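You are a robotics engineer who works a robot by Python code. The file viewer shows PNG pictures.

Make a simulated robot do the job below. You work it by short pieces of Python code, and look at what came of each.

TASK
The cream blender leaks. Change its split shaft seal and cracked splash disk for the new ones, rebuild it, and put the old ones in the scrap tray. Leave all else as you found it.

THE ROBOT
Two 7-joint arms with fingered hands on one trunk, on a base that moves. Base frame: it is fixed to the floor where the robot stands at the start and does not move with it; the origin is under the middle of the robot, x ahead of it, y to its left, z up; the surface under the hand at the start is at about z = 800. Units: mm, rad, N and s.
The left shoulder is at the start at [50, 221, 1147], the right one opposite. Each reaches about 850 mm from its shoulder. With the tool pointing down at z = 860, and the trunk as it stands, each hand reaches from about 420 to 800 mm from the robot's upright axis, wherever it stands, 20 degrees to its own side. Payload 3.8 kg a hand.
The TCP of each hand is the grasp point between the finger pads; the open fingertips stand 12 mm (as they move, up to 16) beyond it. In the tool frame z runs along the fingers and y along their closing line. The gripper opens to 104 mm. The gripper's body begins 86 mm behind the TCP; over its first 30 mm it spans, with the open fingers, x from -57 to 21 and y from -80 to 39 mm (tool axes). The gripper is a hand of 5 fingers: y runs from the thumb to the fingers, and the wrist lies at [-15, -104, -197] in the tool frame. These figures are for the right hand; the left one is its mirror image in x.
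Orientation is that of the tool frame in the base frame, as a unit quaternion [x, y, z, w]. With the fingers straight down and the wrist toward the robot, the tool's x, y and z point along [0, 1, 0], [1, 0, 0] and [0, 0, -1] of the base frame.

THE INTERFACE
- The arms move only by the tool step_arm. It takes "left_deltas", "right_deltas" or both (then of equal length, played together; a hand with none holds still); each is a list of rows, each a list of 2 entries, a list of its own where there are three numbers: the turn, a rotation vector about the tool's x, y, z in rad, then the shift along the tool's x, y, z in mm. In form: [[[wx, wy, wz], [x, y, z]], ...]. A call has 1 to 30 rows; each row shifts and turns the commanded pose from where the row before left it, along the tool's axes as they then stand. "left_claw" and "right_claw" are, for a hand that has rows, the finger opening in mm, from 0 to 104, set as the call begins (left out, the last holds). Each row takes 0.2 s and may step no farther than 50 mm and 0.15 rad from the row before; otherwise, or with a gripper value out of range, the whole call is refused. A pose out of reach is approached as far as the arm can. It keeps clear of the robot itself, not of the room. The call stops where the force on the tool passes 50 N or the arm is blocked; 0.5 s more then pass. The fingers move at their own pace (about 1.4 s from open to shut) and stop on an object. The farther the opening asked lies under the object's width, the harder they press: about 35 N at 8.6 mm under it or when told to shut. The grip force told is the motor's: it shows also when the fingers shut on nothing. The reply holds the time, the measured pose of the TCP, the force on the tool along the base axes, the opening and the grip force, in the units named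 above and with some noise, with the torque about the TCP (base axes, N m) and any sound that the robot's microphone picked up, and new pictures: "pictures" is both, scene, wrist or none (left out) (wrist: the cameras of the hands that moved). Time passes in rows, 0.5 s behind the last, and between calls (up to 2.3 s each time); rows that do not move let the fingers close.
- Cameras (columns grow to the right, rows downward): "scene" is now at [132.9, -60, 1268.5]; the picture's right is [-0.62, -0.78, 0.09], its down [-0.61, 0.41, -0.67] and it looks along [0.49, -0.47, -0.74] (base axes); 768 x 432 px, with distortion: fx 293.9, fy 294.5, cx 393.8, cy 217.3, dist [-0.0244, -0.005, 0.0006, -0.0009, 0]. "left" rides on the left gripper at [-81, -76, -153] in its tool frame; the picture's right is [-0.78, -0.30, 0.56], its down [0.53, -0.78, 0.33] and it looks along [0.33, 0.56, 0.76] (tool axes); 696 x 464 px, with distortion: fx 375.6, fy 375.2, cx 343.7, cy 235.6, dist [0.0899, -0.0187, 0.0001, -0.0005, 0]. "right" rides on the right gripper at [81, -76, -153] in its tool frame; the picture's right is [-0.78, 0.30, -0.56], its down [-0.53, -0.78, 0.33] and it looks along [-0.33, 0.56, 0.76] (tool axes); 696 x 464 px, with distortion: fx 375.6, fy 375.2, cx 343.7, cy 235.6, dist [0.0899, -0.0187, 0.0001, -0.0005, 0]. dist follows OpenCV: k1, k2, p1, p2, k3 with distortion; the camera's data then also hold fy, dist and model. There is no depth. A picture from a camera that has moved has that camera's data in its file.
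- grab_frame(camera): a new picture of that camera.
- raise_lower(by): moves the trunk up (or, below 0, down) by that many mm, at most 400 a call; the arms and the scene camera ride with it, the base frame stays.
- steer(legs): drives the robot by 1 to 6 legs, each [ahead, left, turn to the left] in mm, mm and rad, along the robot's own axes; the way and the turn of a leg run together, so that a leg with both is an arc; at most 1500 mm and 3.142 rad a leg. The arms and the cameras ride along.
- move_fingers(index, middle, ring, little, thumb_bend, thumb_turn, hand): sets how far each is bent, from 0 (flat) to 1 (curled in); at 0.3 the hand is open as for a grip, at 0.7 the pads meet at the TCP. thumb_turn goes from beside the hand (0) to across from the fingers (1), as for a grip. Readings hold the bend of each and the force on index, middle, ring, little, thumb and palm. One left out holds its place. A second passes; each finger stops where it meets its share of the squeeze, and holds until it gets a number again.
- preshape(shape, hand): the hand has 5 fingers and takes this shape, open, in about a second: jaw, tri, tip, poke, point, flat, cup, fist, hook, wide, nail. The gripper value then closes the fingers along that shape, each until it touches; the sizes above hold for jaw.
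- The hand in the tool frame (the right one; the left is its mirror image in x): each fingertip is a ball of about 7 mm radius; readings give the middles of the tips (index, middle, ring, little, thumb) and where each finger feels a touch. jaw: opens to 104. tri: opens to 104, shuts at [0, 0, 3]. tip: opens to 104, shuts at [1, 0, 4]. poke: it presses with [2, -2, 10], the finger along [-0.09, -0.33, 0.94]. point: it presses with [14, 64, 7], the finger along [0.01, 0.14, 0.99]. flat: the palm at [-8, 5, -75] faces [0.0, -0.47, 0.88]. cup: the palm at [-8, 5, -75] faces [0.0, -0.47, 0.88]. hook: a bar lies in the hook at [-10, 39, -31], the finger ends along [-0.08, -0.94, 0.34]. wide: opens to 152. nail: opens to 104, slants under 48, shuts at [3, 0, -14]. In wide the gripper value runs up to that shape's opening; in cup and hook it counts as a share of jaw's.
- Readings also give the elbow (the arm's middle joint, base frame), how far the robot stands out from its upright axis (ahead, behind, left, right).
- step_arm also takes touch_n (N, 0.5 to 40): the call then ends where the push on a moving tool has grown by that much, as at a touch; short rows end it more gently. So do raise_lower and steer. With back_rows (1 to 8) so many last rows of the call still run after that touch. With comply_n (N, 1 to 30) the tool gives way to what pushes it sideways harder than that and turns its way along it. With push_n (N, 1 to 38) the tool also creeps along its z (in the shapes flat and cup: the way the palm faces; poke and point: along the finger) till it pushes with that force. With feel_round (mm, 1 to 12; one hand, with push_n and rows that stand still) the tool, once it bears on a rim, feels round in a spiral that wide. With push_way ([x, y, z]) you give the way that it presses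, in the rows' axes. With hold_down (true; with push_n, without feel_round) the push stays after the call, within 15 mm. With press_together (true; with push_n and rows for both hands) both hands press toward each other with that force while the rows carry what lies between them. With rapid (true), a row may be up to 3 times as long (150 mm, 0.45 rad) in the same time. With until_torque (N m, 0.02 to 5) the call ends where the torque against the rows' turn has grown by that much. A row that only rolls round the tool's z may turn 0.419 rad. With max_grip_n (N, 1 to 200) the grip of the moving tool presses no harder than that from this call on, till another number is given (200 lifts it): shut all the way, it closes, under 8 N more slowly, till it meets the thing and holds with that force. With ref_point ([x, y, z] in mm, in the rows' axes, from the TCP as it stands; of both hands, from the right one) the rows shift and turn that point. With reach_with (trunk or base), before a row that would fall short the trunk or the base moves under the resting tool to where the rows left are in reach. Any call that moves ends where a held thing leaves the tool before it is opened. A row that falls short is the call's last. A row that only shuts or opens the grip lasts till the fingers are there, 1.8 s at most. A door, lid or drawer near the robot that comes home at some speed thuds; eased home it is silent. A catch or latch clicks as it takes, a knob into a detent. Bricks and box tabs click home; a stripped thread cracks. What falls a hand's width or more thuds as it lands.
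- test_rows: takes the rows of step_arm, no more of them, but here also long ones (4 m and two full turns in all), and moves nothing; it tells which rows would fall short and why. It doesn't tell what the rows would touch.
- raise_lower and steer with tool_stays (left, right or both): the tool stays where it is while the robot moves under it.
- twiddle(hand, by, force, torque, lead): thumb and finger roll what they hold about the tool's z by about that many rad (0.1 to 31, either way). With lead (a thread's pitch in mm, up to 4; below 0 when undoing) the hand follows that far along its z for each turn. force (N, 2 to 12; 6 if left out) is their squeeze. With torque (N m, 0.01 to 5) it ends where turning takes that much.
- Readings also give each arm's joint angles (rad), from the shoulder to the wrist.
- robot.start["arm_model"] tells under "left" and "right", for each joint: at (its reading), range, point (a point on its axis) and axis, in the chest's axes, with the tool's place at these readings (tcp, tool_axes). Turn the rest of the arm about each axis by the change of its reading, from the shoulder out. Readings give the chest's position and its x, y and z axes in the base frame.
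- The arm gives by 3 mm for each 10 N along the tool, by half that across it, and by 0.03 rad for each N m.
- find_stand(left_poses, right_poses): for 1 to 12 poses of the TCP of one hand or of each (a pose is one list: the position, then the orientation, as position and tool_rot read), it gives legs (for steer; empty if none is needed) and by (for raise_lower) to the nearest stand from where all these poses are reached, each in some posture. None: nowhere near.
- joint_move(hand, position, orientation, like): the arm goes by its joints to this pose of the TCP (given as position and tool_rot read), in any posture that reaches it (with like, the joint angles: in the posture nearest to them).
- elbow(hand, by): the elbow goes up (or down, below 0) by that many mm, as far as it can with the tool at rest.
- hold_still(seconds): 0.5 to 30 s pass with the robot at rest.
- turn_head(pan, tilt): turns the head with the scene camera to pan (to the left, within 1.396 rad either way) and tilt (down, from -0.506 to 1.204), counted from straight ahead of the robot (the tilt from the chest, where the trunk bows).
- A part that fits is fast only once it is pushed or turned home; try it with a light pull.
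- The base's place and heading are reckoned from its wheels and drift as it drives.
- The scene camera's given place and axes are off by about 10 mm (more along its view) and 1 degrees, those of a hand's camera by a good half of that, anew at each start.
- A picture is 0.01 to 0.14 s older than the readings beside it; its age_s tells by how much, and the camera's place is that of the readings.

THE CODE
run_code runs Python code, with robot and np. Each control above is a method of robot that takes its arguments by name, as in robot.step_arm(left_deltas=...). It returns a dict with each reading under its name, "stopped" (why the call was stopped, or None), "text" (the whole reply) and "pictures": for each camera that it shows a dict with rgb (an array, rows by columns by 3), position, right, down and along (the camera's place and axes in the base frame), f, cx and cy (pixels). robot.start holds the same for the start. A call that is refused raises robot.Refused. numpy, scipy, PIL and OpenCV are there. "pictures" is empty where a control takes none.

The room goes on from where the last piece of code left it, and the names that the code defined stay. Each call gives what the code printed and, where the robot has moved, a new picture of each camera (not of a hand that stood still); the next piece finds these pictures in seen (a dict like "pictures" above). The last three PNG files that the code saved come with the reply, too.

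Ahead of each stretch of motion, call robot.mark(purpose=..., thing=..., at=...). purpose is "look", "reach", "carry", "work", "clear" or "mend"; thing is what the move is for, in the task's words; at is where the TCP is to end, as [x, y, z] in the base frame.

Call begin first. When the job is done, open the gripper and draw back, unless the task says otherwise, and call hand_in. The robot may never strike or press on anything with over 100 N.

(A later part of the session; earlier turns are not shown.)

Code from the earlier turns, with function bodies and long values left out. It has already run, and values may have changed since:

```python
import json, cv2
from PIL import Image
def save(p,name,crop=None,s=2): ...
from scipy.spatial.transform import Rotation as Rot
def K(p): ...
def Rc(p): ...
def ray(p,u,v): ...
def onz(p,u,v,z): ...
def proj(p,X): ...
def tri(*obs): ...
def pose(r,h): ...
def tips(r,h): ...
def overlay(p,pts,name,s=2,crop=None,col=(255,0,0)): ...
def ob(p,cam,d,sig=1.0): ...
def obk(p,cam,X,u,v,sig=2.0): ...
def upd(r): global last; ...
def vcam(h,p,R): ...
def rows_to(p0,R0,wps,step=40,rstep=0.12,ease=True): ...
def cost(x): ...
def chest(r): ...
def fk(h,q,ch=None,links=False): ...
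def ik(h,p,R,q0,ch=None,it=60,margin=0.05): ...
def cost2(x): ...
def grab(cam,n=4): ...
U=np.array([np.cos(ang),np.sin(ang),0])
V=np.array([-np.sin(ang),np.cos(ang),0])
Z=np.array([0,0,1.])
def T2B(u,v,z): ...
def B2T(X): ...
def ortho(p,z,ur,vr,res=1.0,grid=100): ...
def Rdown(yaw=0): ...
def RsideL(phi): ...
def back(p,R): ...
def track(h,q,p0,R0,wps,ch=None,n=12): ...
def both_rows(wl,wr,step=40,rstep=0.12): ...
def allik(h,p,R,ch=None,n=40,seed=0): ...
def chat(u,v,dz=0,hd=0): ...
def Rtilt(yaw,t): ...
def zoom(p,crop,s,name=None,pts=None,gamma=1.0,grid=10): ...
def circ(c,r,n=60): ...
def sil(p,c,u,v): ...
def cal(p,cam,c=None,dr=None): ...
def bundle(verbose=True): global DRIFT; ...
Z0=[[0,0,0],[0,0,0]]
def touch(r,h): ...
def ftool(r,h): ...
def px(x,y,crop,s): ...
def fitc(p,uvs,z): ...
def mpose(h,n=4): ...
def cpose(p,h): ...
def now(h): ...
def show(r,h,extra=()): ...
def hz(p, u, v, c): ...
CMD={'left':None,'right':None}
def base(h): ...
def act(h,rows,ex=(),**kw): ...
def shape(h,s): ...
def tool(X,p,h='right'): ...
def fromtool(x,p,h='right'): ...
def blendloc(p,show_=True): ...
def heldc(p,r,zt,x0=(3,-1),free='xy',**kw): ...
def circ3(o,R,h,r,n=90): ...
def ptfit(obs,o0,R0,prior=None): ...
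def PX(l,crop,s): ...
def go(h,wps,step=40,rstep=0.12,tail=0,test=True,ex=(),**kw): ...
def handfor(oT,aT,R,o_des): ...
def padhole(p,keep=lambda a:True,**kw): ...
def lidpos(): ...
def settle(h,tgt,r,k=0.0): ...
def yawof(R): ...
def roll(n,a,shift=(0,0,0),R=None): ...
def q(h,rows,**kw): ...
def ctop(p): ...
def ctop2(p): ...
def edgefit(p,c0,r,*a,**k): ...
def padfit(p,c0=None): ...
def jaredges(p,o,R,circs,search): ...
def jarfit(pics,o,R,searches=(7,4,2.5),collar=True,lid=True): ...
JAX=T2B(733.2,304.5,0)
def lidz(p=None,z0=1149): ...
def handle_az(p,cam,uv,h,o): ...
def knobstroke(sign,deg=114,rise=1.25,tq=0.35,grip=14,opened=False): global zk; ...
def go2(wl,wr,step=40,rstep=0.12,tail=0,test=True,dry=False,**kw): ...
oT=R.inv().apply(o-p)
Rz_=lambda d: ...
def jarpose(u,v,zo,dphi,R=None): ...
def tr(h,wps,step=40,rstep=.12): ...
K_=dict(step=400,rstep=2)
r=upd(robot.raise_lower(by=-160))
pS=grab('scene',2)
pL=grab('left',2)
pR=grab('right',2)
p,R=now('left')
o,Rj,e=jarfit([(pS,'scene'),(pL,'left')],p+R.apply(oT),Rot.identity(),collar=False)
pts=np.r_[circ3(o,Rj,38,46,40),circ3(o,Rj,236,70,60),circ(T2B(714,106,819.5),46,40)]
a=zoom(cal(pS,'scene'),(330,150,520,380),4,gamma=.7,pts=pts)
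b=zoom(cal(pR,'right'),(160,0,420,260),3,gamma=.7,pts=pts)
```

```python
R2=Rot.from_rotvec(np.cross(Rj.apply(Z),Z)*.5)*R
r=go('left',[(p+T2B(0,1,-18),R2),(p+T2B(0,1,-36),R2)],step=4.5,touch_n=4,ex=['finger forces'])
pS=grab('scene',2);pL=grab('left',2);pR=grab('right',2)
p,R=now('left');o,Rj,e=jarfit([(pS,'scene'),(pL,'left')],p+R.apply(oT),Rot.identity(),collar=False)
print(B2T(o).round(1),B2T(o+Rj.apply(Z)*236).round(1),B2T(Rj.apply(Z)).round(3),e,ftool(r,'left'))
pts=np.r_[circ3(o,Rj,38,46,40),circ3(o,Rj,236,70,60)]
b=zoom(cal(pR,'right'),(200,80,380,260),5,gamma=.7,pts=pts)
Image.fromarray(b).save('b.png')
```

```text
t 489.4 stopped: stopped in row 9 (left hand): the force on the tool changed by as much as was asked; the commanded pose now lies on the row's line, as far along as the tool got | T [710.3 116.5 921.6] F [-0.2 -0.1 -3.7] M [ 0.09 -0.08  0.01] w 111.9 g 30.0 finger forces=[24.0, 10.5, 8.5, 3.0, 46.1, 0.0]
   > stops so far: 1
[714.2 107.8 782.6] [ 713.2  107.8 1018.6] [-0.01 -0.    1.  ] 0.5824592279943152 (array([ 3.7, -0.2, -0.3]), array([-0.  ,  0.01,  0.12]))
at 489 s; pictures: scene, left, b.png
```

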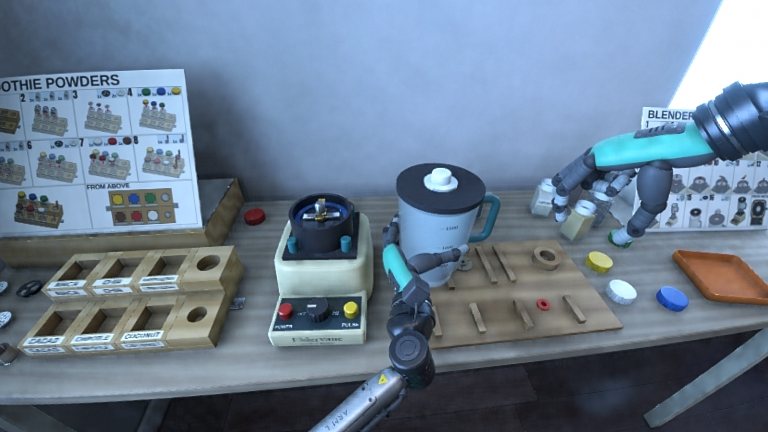

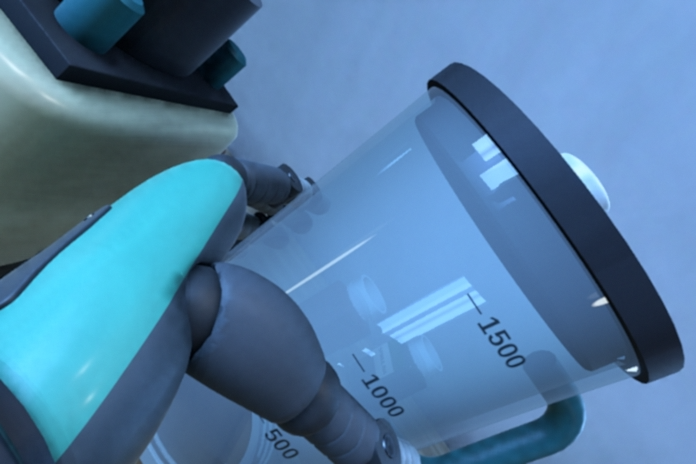

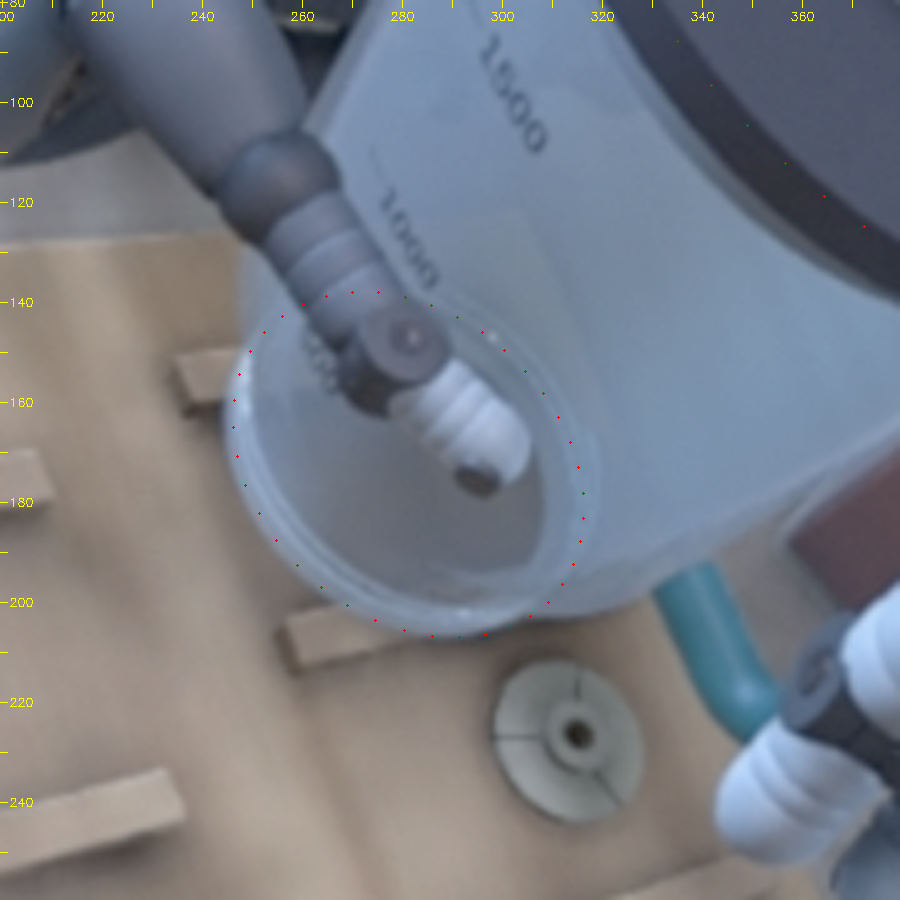

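```python
r=go('left',[(p-Z*1.5,R)],tail=1,ex=['finger forces'])
pJP=(p-Z*1.5,R)
robot.mark(purpose='clear',thing='blender jar',at=list(map(float,p-Z*1.5-R.apply([0,0,18]))))
r=act('left',[Z0,Z0,Z0,[[0,0,0],[0,0,-2]],[[0,0,0],[0,-1,-5]],[[0,0,0],[0,-1,-6]],[[0,0,0],[0,-1,-5]]],claw=152,ex=['finger forces'])
pS=grab('scene',3);pL=grab('left',3);pR=grab('right',3)
o,Rj,e=jarfit([(pS,'scene'),(pL,'left')],o,Rot.identity(),collar=False)
print(B2T(o).round(1),B2T(o+Rj.apply(Z)*236).round(1),B2T(Rj.apply(Z)).round(3),e)
oPark=o.copy()
a=zoom(cal(pS,'scene'),(280,180,370,260),10,'a.png',gamma=.7)
```

```text
t 489.9 stopped: None | T [709.8 116.2 922.4] F [ 0.2  0.3 -2.3] M [ 0.16 -0.16  0.01] w 111.9 g 30.1 finger forces=[24.1, 10.6, 8.7, 3.3, 46.1, 0.0]
   > stops so far: 1
t 493.2 stopped: None | T [695.1 127.9 920.6] F [-0.8 -2.3  0.4] M [ 0.09 -0.01  0.04] w 151.6 g 0.0 finger forces=[0.0, 1.7, 0.0, 0.0, 0.0, 0.1]
   > stops so far: 1
[714.6 109.3 782.1] [ 711.3  108.9 1018.1] [-0.01 -0.    1.  ] 0.5703266931889425
at 493 s; pictures: scene, left, a.png
```

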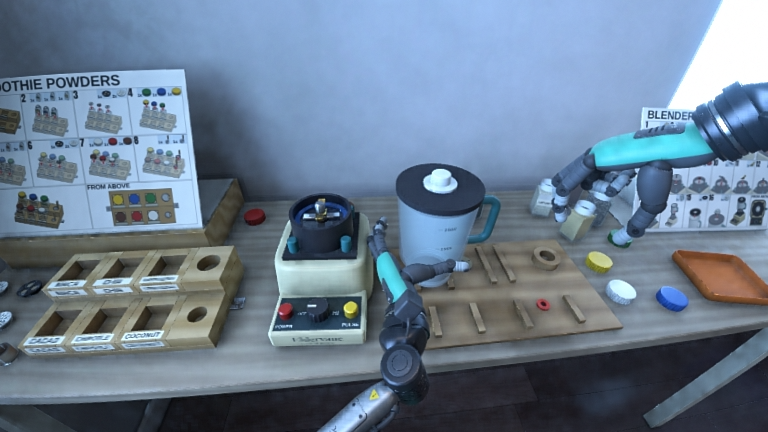

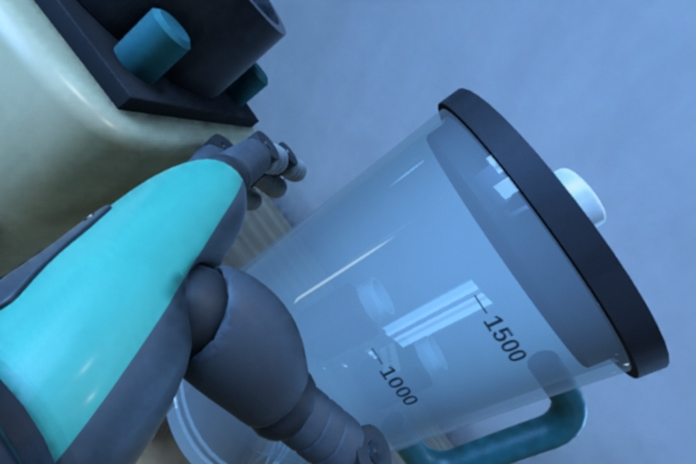

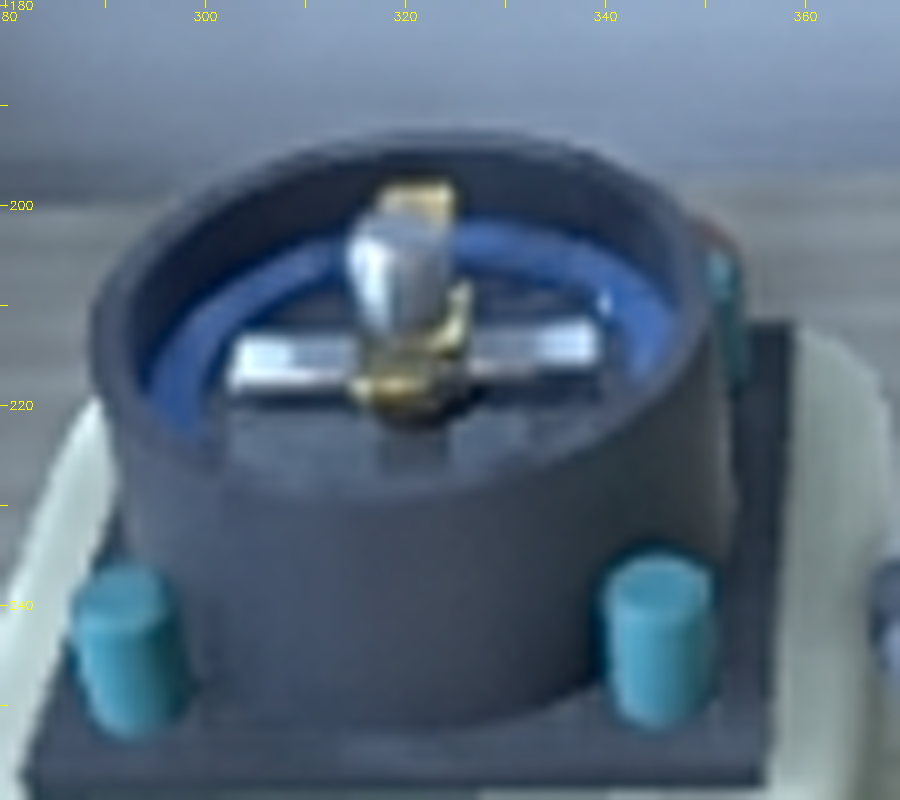

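```python
cS=cal(pS,'scene')
for z in (945,950,955,960,965,970,975,980,985): print(z,proj(cS,JAX+Z*z).round(1))
c,rr,e,n=edgefit(cS,JAX+Z*965,51.5,'xy',search=3,keep=lambda a:a<100 or a>260);print(B2T(c).round(1),rr,e,n)
K_=dict(step=400,rstep=2)
tr('right',[(T2B(610,100,1085),Rdown(60)),(T2B(715,280,1060),Rdown(80)),(T2B(733,304,1020),Rdown(85)),(T2B(733,304,1020),Rdown(90)),(T2B(733,304,960),Rdown(90)),(T2B(733,304,960),Rdown(95))],**K_)
tr('right',[(T2B(610,100,1085),Rdown(40)),(T2B(733,304,1020),Rdown(0)),(T2B(733,304,960),Rdown(0)),(T2B(733,304,960),Rdown(-20)),(T2B(733,304,960),Rdown(-35))],**K_)
```

```text
945 [321.5 218.2]
950 [321.1 215.9]
955 [320.7 213.6]
960 [320.3 211.3]
965 [319.9 208.9]
970 [319.5 206.5]
975 [319.1 204.1]
980 [318.7 201.7]
985 [318.3 199.2]
[730.4 302.8 965. ] 51.5 0.4654765507572966 19
6 every row is in reach
5 every row is in reach
at 493 s; pictures: scene
```

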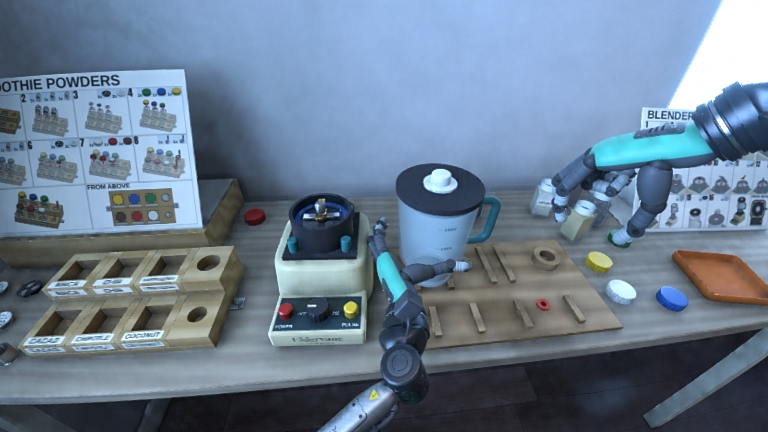

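```python
robot.mark(purpose='reach',thing='blade cap nut',at=list(map(float,JAX+Z*972)))
shape('right','tip')
pl,Rl=now('left');CMD['left']=None
r=go2([(pl+Rl.apply([0,-8,3]),Rl)],[(T2B(585,-15,1070),Rdown(48)),(T2B(620,110,1088),Rdown(64)),(T2B(705,265,1065),Rdown(82)),(T2B(730,300,1030),Rdown(88)),(JAX+Z*1005,Rdown(88))],step=(4,38),tail=1,right_claw=36)
print(r['left_finger forces'],r['right_fingertips'])
pS=grab('scene',3);pR=grab('right',4)
cR=cal(pR,'right');print(proj(cR,JAX+Z*976))
uv=proj(cR,JAX+Z*960).astype(int);crop=(uv[0]-110,uv[1]-100,uv[0]+110,uv[1]+100)
zoom(cR,crop,5,'a.png',gamma=.7,pts=np.r_[circ(JAX+Z*965,51.5),circ(JAX+Z*976,8,20)]);print(crop)
```

```text
t 494.1 stopped: None | T [ 570.7  -48.3 1038.3] F [-0.6 -0.1 -0.3] M [-0.01  0.   -0.01] w 99.5 g 0.0 fingertips=[[0.3, 58.4, 1.9], [-8.7, -4.1, -43.7], [-24.9, -7.2, -55.6], [-36.4, -7.7, -62.3], [0.9, -58.0, 2.6]]
   > stops so far: 1
rows 3 14
t 498.4 stopped: None | T [692.1 120.9 920.8] F [0.7 0.1 0.7] M [0.03 0.   0.03] w 151.3 g 0.1 
   > stops so far: 1
t 498.4 stopped: None | T [ 731.8  302.  1008.3] F [0.3 0.9 0.3] M [ 0.02 -0.06 -0.01] w 36.1 g 0.1 
   > stops so far: 1
[0.0, 0.1, 0.0, 0.1, 0.0, 0.0] [[-0.2, 23.8, 4.0], [-9.1, -3.6, -47.0], [-24.9, -7.2, -55.6], [-35.6, -9.3, -61.7], [-0.4, -26.5, 3.0]]
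[323.19 306.31]
(np.int64(199), np.int64(210), np.int64(419), np.int64(410))
at 498 s; pictures: scene, right, left, a.png
```

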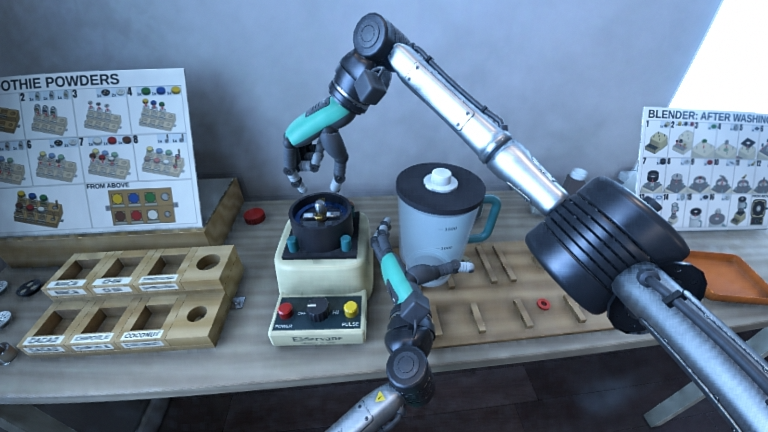

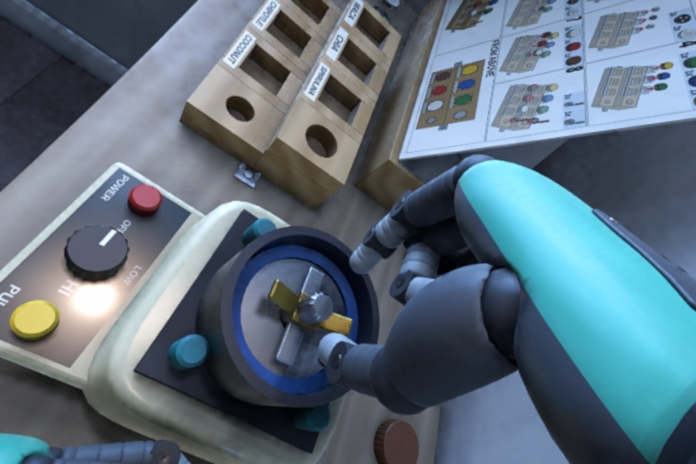

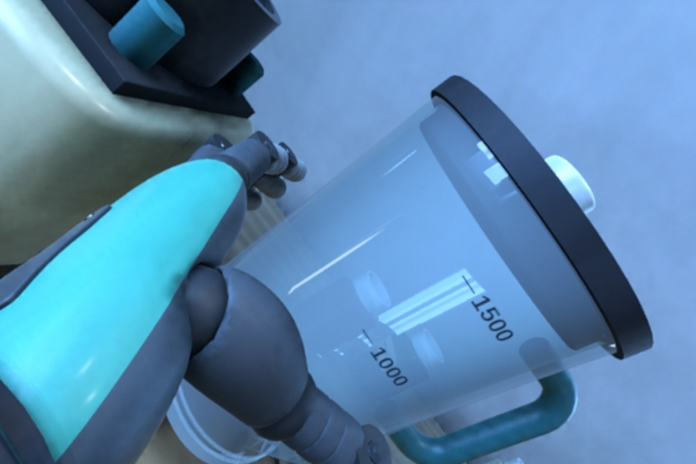

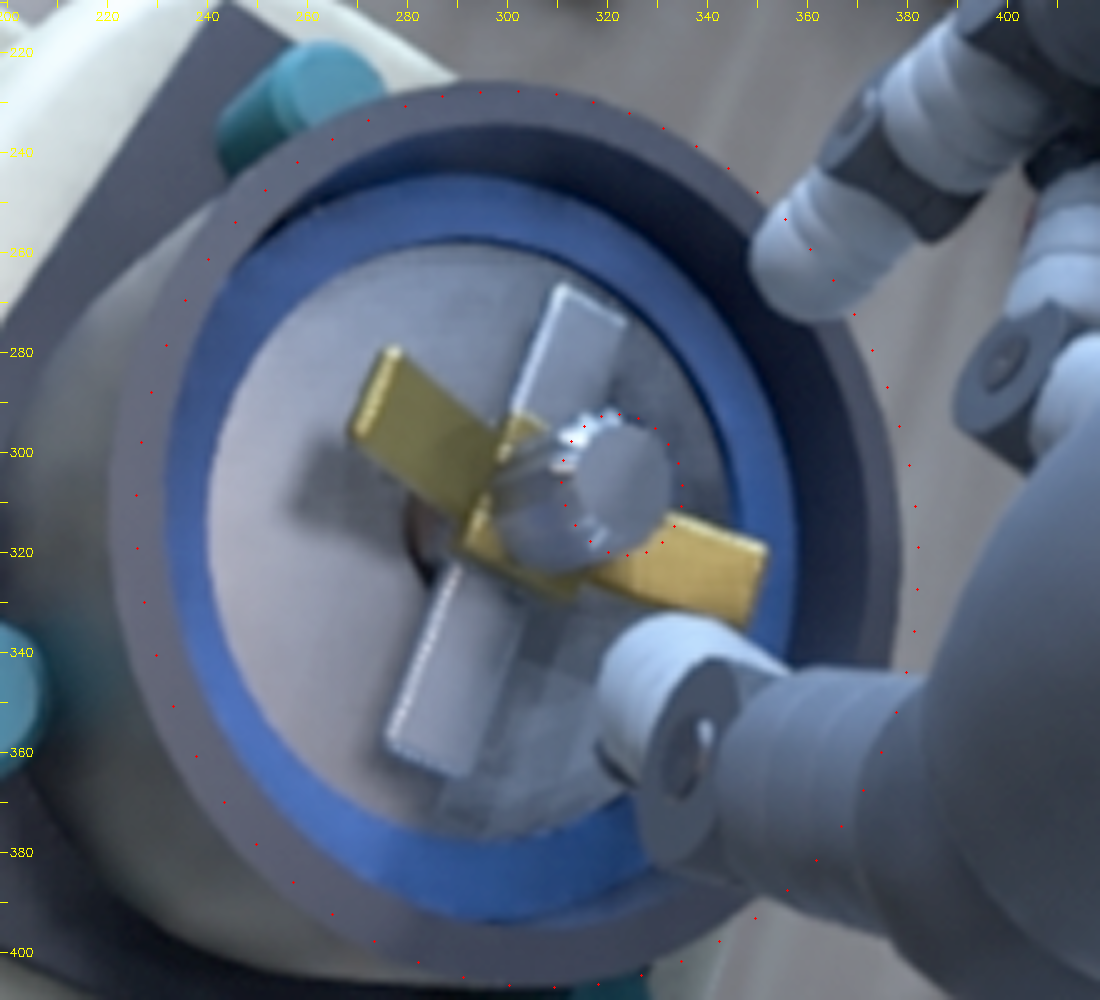

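```python
pStack0=pR;pStackS0=pS
cS=cal(pS,'scene')
msk=lambda x,y:(x>316 and y>330) or (x>345 and y<276)
c,rr,e,n=edgefit(cR,T2B(731.5,304.5,965),51.5,'xyz',search=4,n=180,mask=msk);print('collar outer',B2T(c).round(1),rr,e,n)
c,rr,e,n=edgefit(cR,T2B(731.5,304.5,965),51.5,'xyr',search=4,n=180,mask=msk);print('collar outer',B2T(c).round(1),rr,e,n)
CX=c*[1,1,0]
c,rr,e,n=edgefit(cR,CX+Z*965,46,'xyr',search=3,n=180,mask=msk);print('collar inner',B2T(c).round(1),rr,e,n)
c,rr,e,n=edgefit(cR,CX+Z*950,37.5,'zr',search=5,n=180,mask=msk);print('gasket inner',B2T(c).round(1),rr,e,n)
c,rr,e,n=edgefit(cR,CX+Z*977,6.3,'xyr',search=2,n=60);print('nut top',B2T(c).round(1),rr,e,n)
c,rr,e,n=edgefit(cR,CX+Z*977,6.3,'zr',search=2,n=60);print('nut top',B2T(c).round(1),rr,e,n)
P=lambda x,y:px(x,y,crop,5)
def sym(a,b,zs=np.arange(940,985,.25)):
    best=min(zs,key=lambda z:np.linalg.norm(((onz(cR,*a,z)+onz(cR,*b,z))/2-CX)[:2]))
    A,B=onz(cR,*a,best),onz(cR,*b,best);return best,B2T(A-CX).round(1),B2T(B-CX).round(1)
print('silver',sym(P(560,283),P(457,780)),sym(P(628,322),P(386,745)))
print('gold tips',sym(P(392,346),P(748,630)),sym(P(349,430),P(768,548)))
print('gold hub',sym(P(516,411),P(580,588)))
for z in (956,958,960): print(z,[B2T(onz(cR,*P(*a),z)-CX).round(1) for a in [(516,411),(464,540),(580,588)]])
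zoom(cR,(265,270,355,350),12,'a.png',gamma=.55)
zoom(cS,(295,185,345,230),20,'b.png',gamma=.6)
```

```text
collar outer [730.1 303.7 966. ] 51.5 0.17482441458559322 105
collar outer [730.5 304.1 965. ] 51.764265928954266 0.17482441638549223 105
collar inner [730.6 304.  965. ] 46.14283576356637 0.1227851681348123 124
gasket inner [730.5 304.1 949.9] 36.402117987586216 0.9807989267695107 41
nut top [730.7 304.1 977. ] 6.9650813531735976 0.41477743648392773 16
nut top [730.5 304.1 977.2] 6.860709034027177 0.3079714153792421 20
silver (np.float64(953.25), array([ -4.6,  30.3, 953.2]), array([  5.4, -31. , 953.2])) (np.float64(954.5), array([  5.8,  29.6, 954.5]), array([ -4.7, -31. , 954.5]))
gold tips (np.float64(969.25), array([-26.8,   4.7, 969.2]), array([ 27.6,  -5.5, 969.2])) (np.float64(968.25), array([-27.2,  -5.9, 968.2]), array([ 27.7,   5.3, 968.2]))
gold hub (np.float64(962.75), array([ -7.6,   7.7, 962.8]), array([  7.9,  -8. , 962.8]))
956 [array([ -5.1,  10.5, 956. ]), array([ -5.4,  -6.8, 956. ]), array([ 11. ,  -5.7, 956. ])]
958 [array([ -5.8,   9.7, 958. ]), array([ -6.1,  -7.5, 958. ]), array([ 10.1,  -6.3, 958. ])]
960 [array([ -6.6,   8.8, 960. ]), array([ -6.9,  -8.2, 960. ]), array([  9.1,  -7. , 960. ])]
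at 498 s; pictures: a.png, b.png
```

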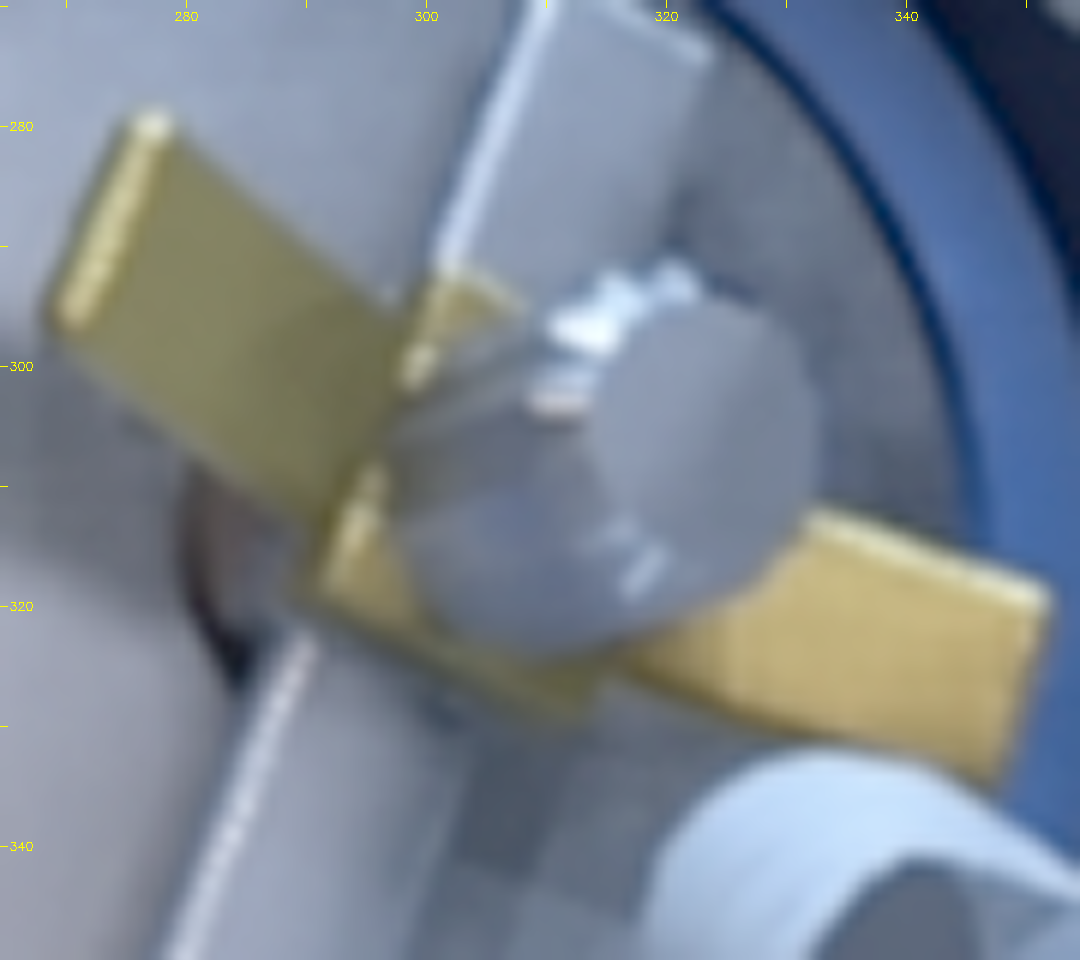

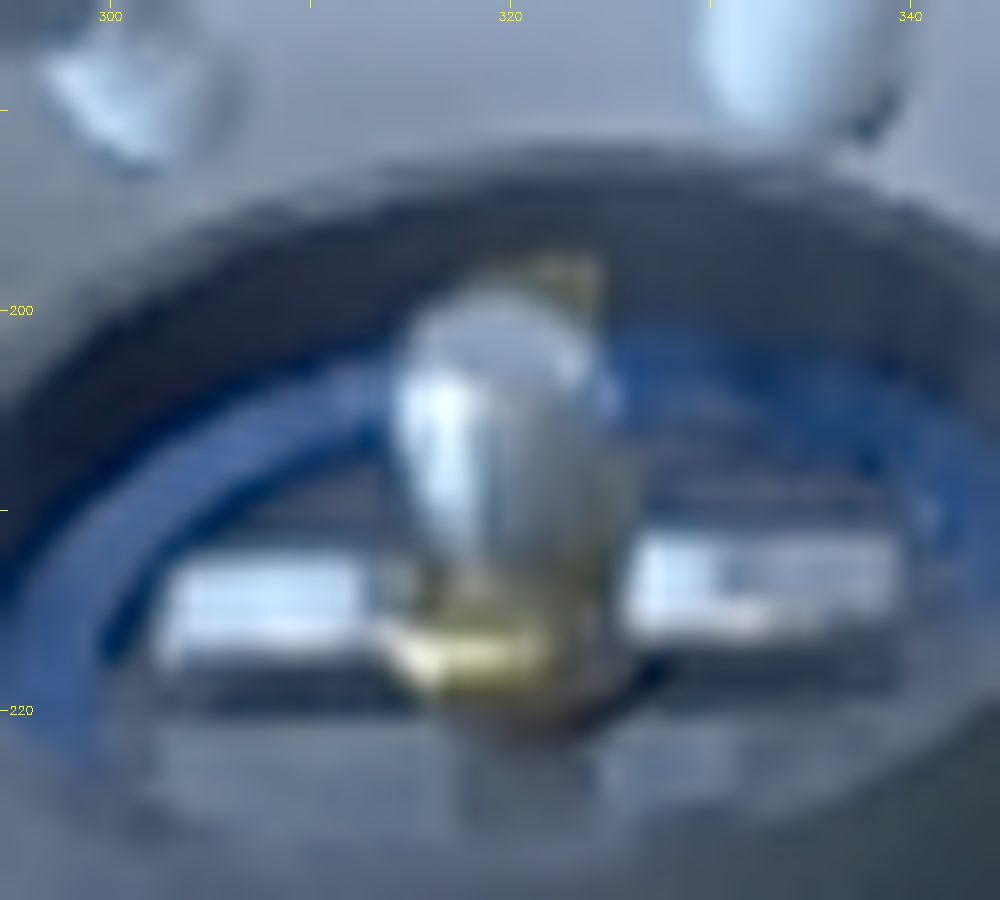

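```python
import linecache
CMD['right']=None;R88=Rdown(88)
pN=CX+Z*975.5-R88.apply([0.3,-0.5,0])
r=go('right',[(pN+Z*12,R88),(pN,R88)],step=8,tail=1,claw=26,touch_n=4,ex=['fingertips','finger forces'])
pR=grab('right',4);cR=cal(pR,'right')
c,rr,e,n=edgefit(cR,CX+Z*977.2,6.9,'xy',search=2,n=60);print('nut top',B2T(c).round(1),rr,e,n,tool(c,pR).round(1))
c,rr,e,n=edgefit(cR,CX+Z*965,46.1,'xyz',search=4,n=180,mask=lambda x,y:x>345 and y>300);print('collar',B2T(c).round(1),rr,e,n,tool(c,pR).round(1))
zoom(cR,(270,230,410,370),7,'a.png',gamma=.6,pts=circ(CX+Z*977.2,6.9,20))
```

```text
t 500.0 stopped: None | T [733.2 306.2 976.2] F [-0.6 -0.5  0.2] M [ 0.   -0.01 -0.04] w 25.9 g 0.0 fingertips=[[0.8, 20.1, 4.1], [-9.1, -3.6, -47.0], [-24.9, -7.2, -55.6], [-35.6, -9.3, -61.7], [0.2, -21.2, 3.0]] finger forces=[0.0, 0.0, 0.1, 0.1, 0.0, 0.0]
   > stops so far: 1
nut top [732.2 304.4 977.2] 6.9 0.3354176123991689 24 [ 0.9 -1.8 -1. ]
collar [731.8 303.7 966.7] 46.1 0.18124566461030528 105 [ 1.3 -2.6  9.5]
at 500 s; pictures: scene, right, a.png
```

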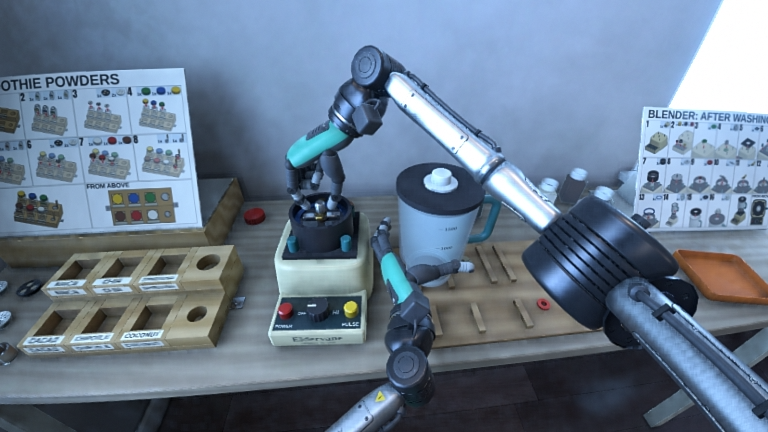

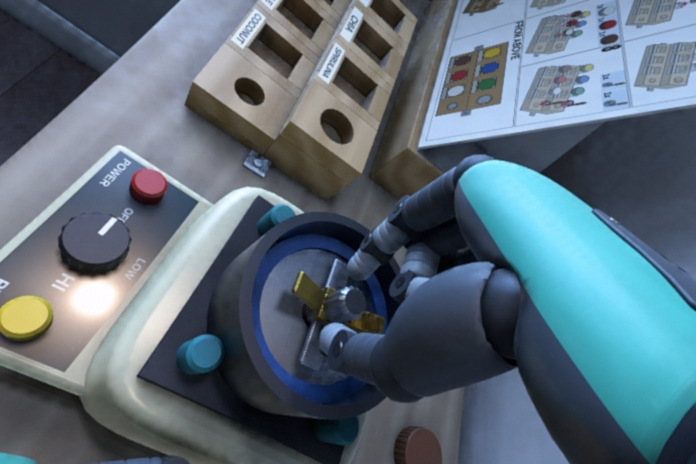

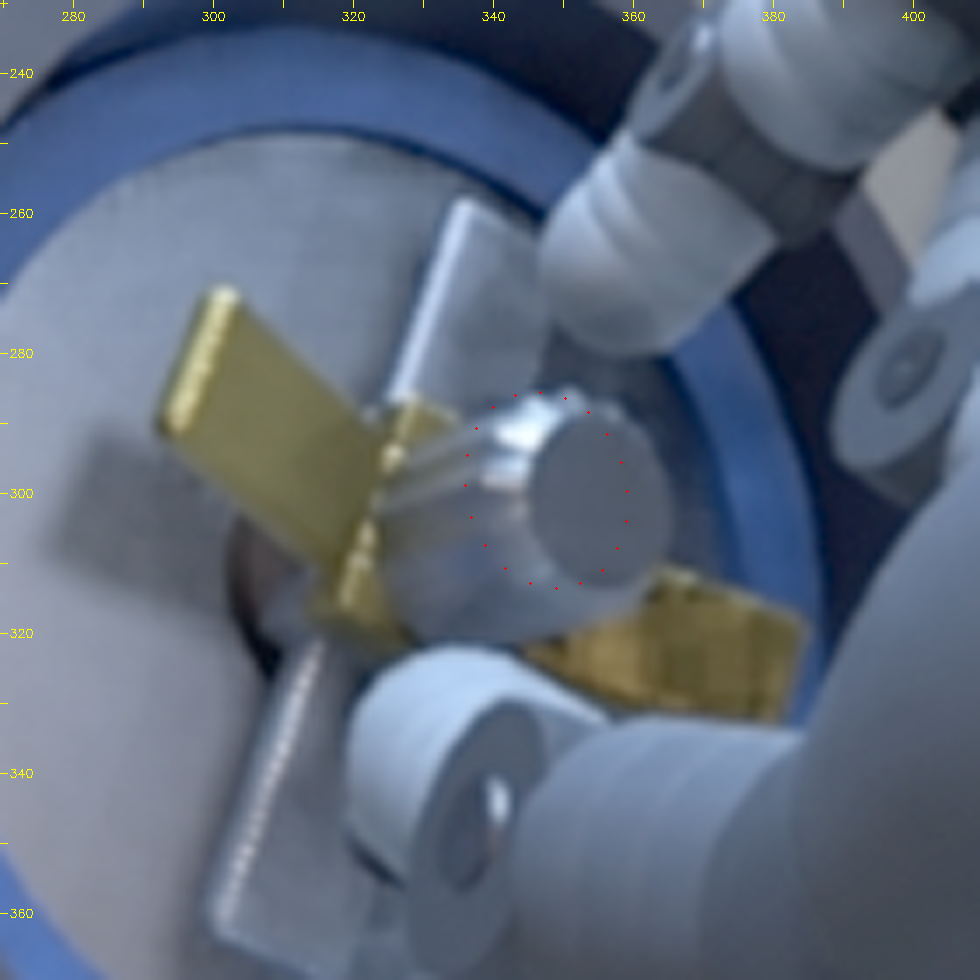

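```python
ax=c*[1,1,0]
c2,rr,e,n=edgefit(cR,ax+Z*982,6,'zr',search=2,n=60);print('nut top',B2T(c2).round(1),rr,e,n,tool(c2,pR).round(1))
r=q('right',[[[0,0,0],[0.4,-1.2,0]],Z0])
robot.mark(purpose='work',thing='blade cap nut',at=list(map(float,pN+Z*5)))
pA=grab('right',3)
r=upd(robot.twiddle(hand='right',by=-6.3,force=7,lead=-1.25));show(r,'right',['fingertips','finger forces'])
pR=grab('right',4);cR=cal(pR,'right')
def stack(p):
    c_=cal(p,'right');p_,R_=cpose(p,'right')
    c,rr,e,n=edgefit(c_,CX+Z*966+U,46.1,'xyz',search=5,n=180,mask=lambda x,y:x>345 and y>300)
    return c,tool(c,p).round(1),round(e,2),n
for p_ in (pA,pR): print(stack(p_)[1:])
Image.fromarray(np.hstack([zoom(pA,(280,240,400,370),6,gamma=.6),zoom(pR,(280,240,400,370),6,gamma=.6)])).save('a.png')
```

```text
nut top [731.8 303.7 981.3] 6.597151431802217 0.3193611398556031 31 [ 1.4 -2.6 -5.1]
t 527.0 stopped: it has come off its thread and is still held | T [733.4 304.7 979.8] F [ 0.1  0.  -1.8] M [-0.02 -0.03 -0.03] w 8.2 g 3.8 fingertips=[[1.7, 11.4, 4.5], [-9.2, -3.1, -53.6], [-24.5, -6.2, -61.6], [-36.0, -6.8, -66.5], [-2.3, -11.6, 2.9]] finger forces=[4.3, 0.0, 0.0, 0.1, 4.0, 0.0]
   > stops so far: 1
   > fingers rolled: -3.142
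   > strokes: 3
   > stopped: it has come off its thread and is still held
(array([ 1.5, -0.3,  9.4]), 0.21, 106)
(array([-0.5, -0.2, 15.2]), 0.18, 109)
at 527 s; pictures: scene, right, a.png
```

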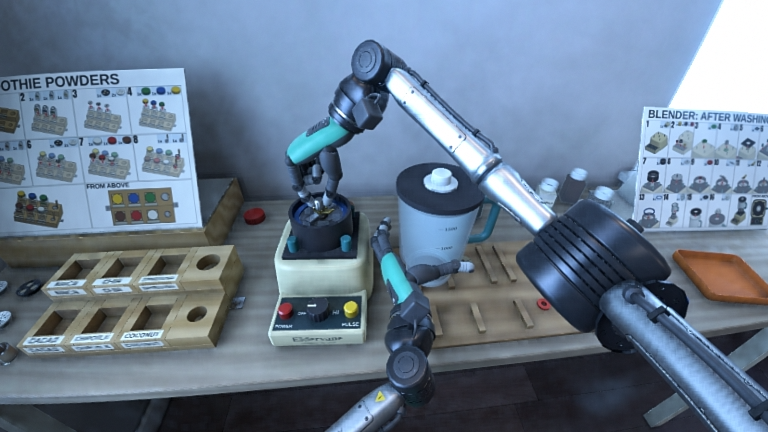

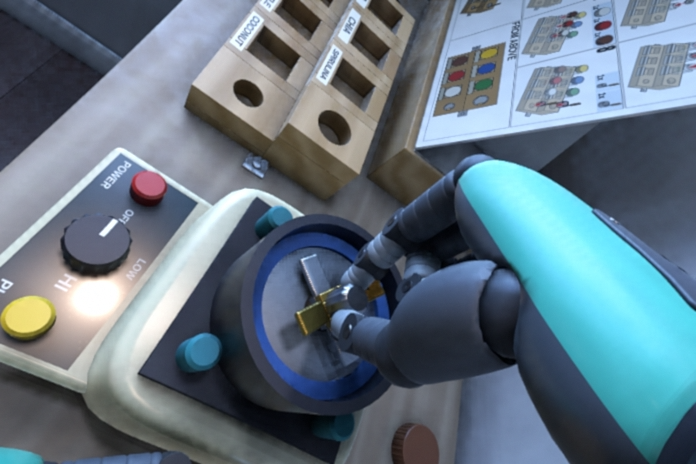

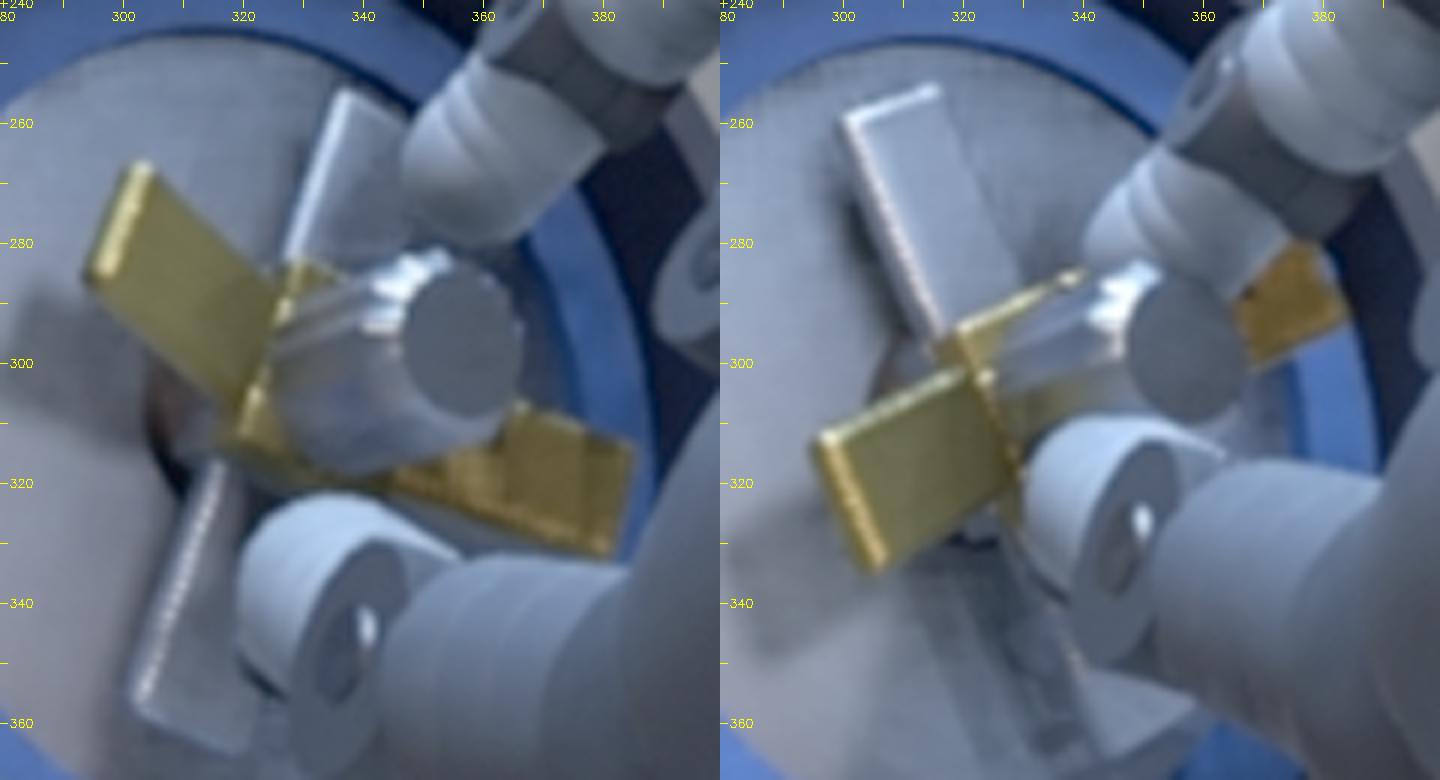

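```python
def rect(p,c,z,half=50,s=6,gamma=.6,cam='right'):
    c_=cal(p,cam);g=np.arange(-half,half,1/s);uu,vv=np.meshgrid(-g,-g,indexing='ij')
    X=c[None,None]*[1,1,0]+uu[...,None]*U+vv[...,None]*V+Z*z
    uv=proj(c_,X.reshape(-1,3)).reshape(len(g),len(g),2).astype(np.float32)
    im=cv2.remap(p['rgb'],uv[...,0],uv[...,1],cv2.INTER_CUBIC)
    return (255*(im/255.)**gamma).astype(np.uint8)
pB=grab('right',8)
cA=stack(pA)[0];cB=stack(pB)[0];print(B2T(cA),B2T(cB))
a=rect(pA,cA,cA[2]-16,55,6,1);b=rect(pB,cB,cB[2]-16+5.5,55,6,1)
cl=cv2.createCLAHE(4,(4,4))
def enh(im):
    l=cv2.cvtColor(im,cv2.COLOR_RGB2LAB);l[...,0]=cl.apply(l[...,0]);return cv2.cvtColor(l,cv2.COLOR_LAB2RGB)
Image.fromarray(np.hstack([enh(a),enh(b)])).save('a.png')
pS=grab('scene',6)
Image.fromarray(np.hstack([zoom(pStackS0,(285,185,360,245),10,gamma=.6),zoom(pS,(285,185,360,245),10,gamma=.6)])).save('b.png')
print(r['text'])
```

```text
[731.69 305.15 965.88] [733.91 304.4  964.66]
time_s: 527.0
left_position: [677.7, -176.9, 920.9]
left_tool_rot: [0.393, 0.561, -0.413, 0.6]
left_wrist_force: [0.1, 0.1, 1.4]
left_torque: [0.0, 0.0, -0.02]
left_gripper_width: 151.3
left_gripper_force: 0.0
left_shape: wide
left_bend: [0.14, 0.16, 0.13, 0.0, 0.0, 1.0]
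left_finger forces: [0.0, 0.0, 0.0, 0.1, 0.0, 0.0]
left_fingertips: [[-5.8, 82.4, -13.4], [10.5, 83.2, -13.0], [27.4, 83.5, -17.1], [46.1, 77.0, -38.4], [0.1, -82.8, -14.8]]
left_joint angles: [0.511, 0.033, -1.011, 1.662, -1.154, -0.923, 2.92]
left_elbow: [474.0, 295.6, 845.0]
right_position: [794.1, -28.5, 980.8]
right_tool_rot: [0.232, 0.973, -0.001, -0.002]
right_wrist_force: [0.1, 0.0, -1.8]
right_torque: [-0.03, -0.02, -0.03]
right_gripper_width: 8.2
right_gripper_force: 3.8
right_shape: tip
right_bend: [0.66, 0.98, 0.99, 1.0, 0.67, 1.0]
right_finger forces: [4.3, 0.0, 0.0, 0.1, 4.0, 0.0]
right_fingertips: [[1.7, 11.4, 4.5], [-9.2, -3.1, -53.6], [-24.5, -6.2, -61.6], [-36.0, -6.8, -66.5], [-2.3, -11.6, 2.9]]
right_touch: [[1.4, 8.4, 2.3], -, -, -, [-1.2, -8.2, 2.1]]
right_joint angles: [1.503, 0.101, -0.836, 0.997, 1.408, -1.538, -0.771]
right_elbow: [453.5, -175.9, 1062.4]
trunk travel left (down, up): [-197.0, 259.0]
robot x, y, heading: [231.3, 177.9, -0.433]
stands out: [660.0, 382.0, 343.0, 330.0]
chest position: [252.3, 169.3, 1122.7]
chest axes: [[0.8951, -0.4094, -0.1765], [0.4159, 0.9094, 0.0], [0.1605, -0.0734, 0.9843]]
head pan, tilt: [-0.12, 0.499]
stops so far: 1
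fingers rolled: -3.142
strokes: 3
stopped: it has come off its thread and is still held
at 527 s; pictures: a.png, b.png
```

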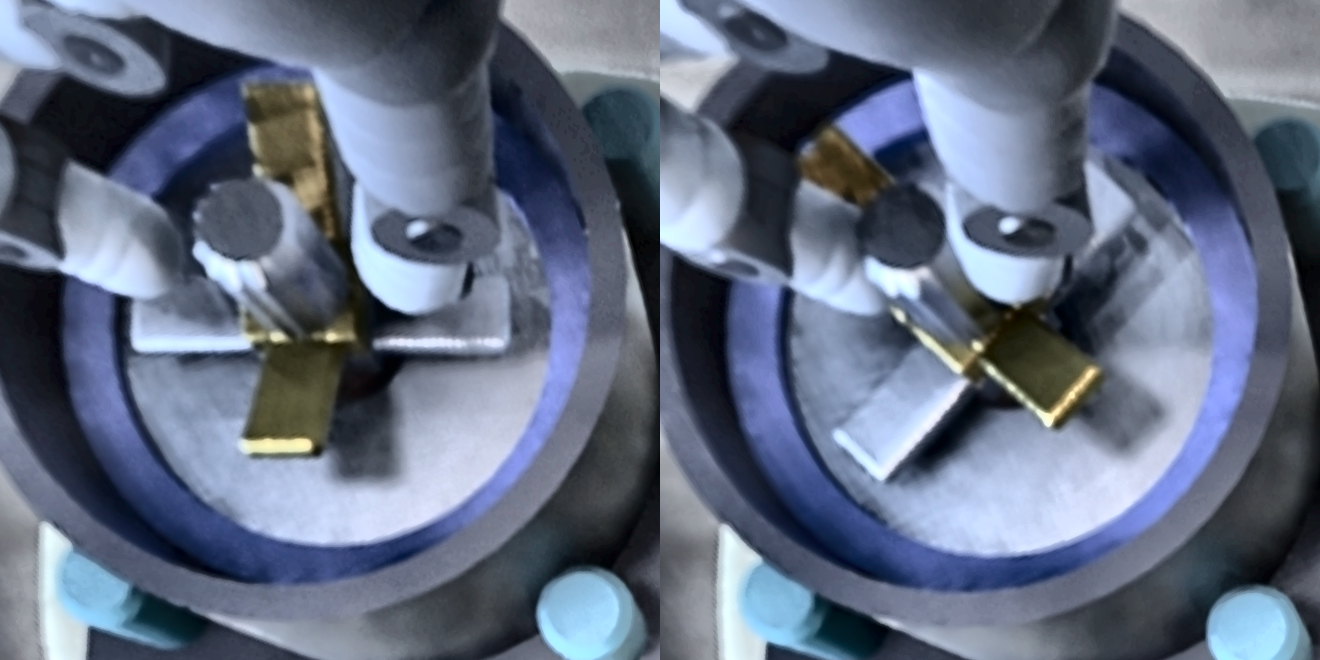

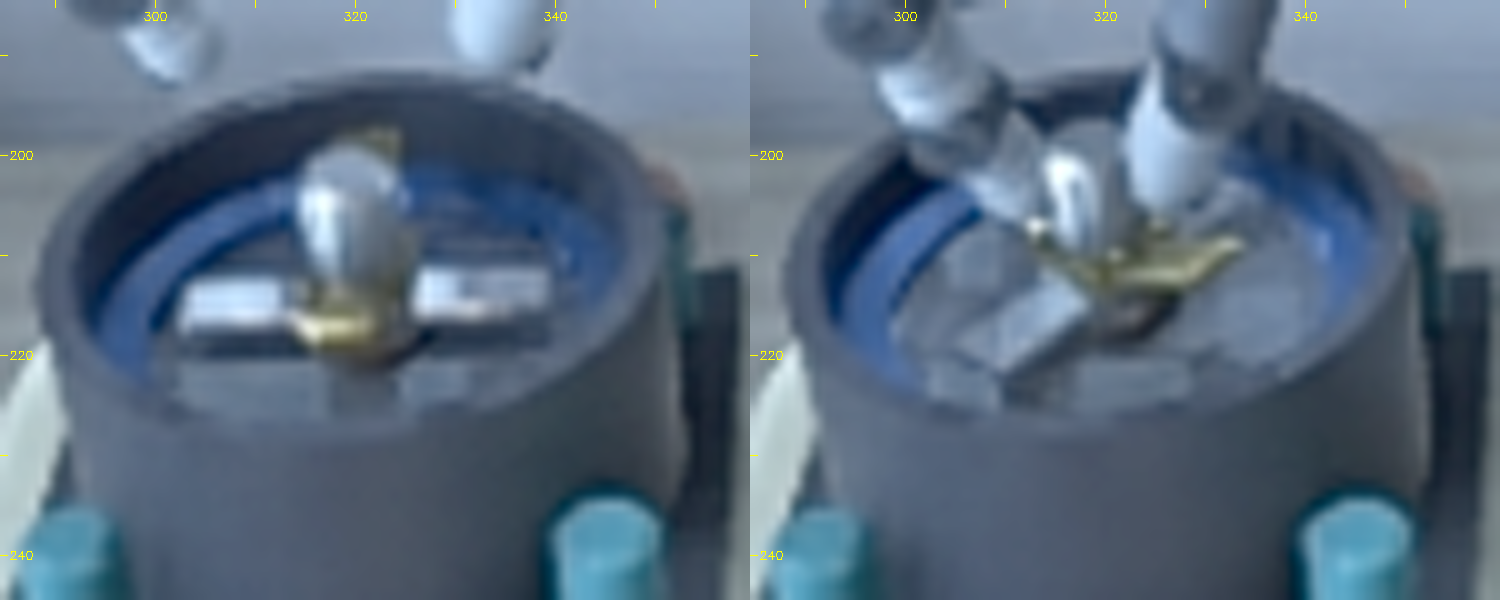

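```python
cb=cal(pB,'right')
print([B2T(onz(cb,*px(x,y,(280-120,240),6),974)-cB).round(1) for x,y in [(822,438),(878,570),(1305,245),(1345,320)]])
robot.mark(purpose='mend',thing='blade plate',at=list(map(float,pN)))
p,R=now('right')
r=act('right',[[[0,0,np.radians(45)/8],[0,0,0.3]]]*8,max_grip_n=8,claw=0,ex=['finger forces'])
r=act('right',[[[0,0,0],[0,0,1.2]]]*5,touch_n=3,ex=['finger forces'])
pR=grab('right',4);print(stack(pR)[1:],yawof(now('right')[1]))
cc=stack(pR)[0]
Image.fromarray(np.hstack([zoom(pR,(270,230,400,370),5,gamma=.6)[:660],enh(rect(pR,cc,cc[2]-16,55,6,1))])).save('a.png')
```

```text
[array([-23.4, -17. ,   9.3]), array([-15.3, -24.2,   9.3]), array([14.6, 20.1,  9.3]), array([20.9, 15.4,  9.3])]
t 529.1 stopped: None | T [733.1 304.3 977.7] F [-0.1 -0.2 -2.1] M [-0.01 -0.03 -0.01] w 6.0 g 8.5 finger forces=[8.4, 0.0, 0.0, 0.0, 7.9, 0.0]
   > stops so far: 1
t 530.8 stopped: stopped in row 5 (right hand): the force on the tool changed by as much as was asked; the commanded pose now lies on the row's line, as far along as the tool got | T [733.4 305.5 974.5] F [-1.3 -0.3 -0.7] M [ 0.03  0.   -0.01] w 6.9 g 8.1 finger forces=[8.0, 0.1, 0.0, 0.0, 8.1, 0.1]
   > stops so far: 1
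(array([-0.2, -0.6,  9. ]), 0.24, 84) 42.95382459264272
at 531 s; pictures: scene, right, a.png
```

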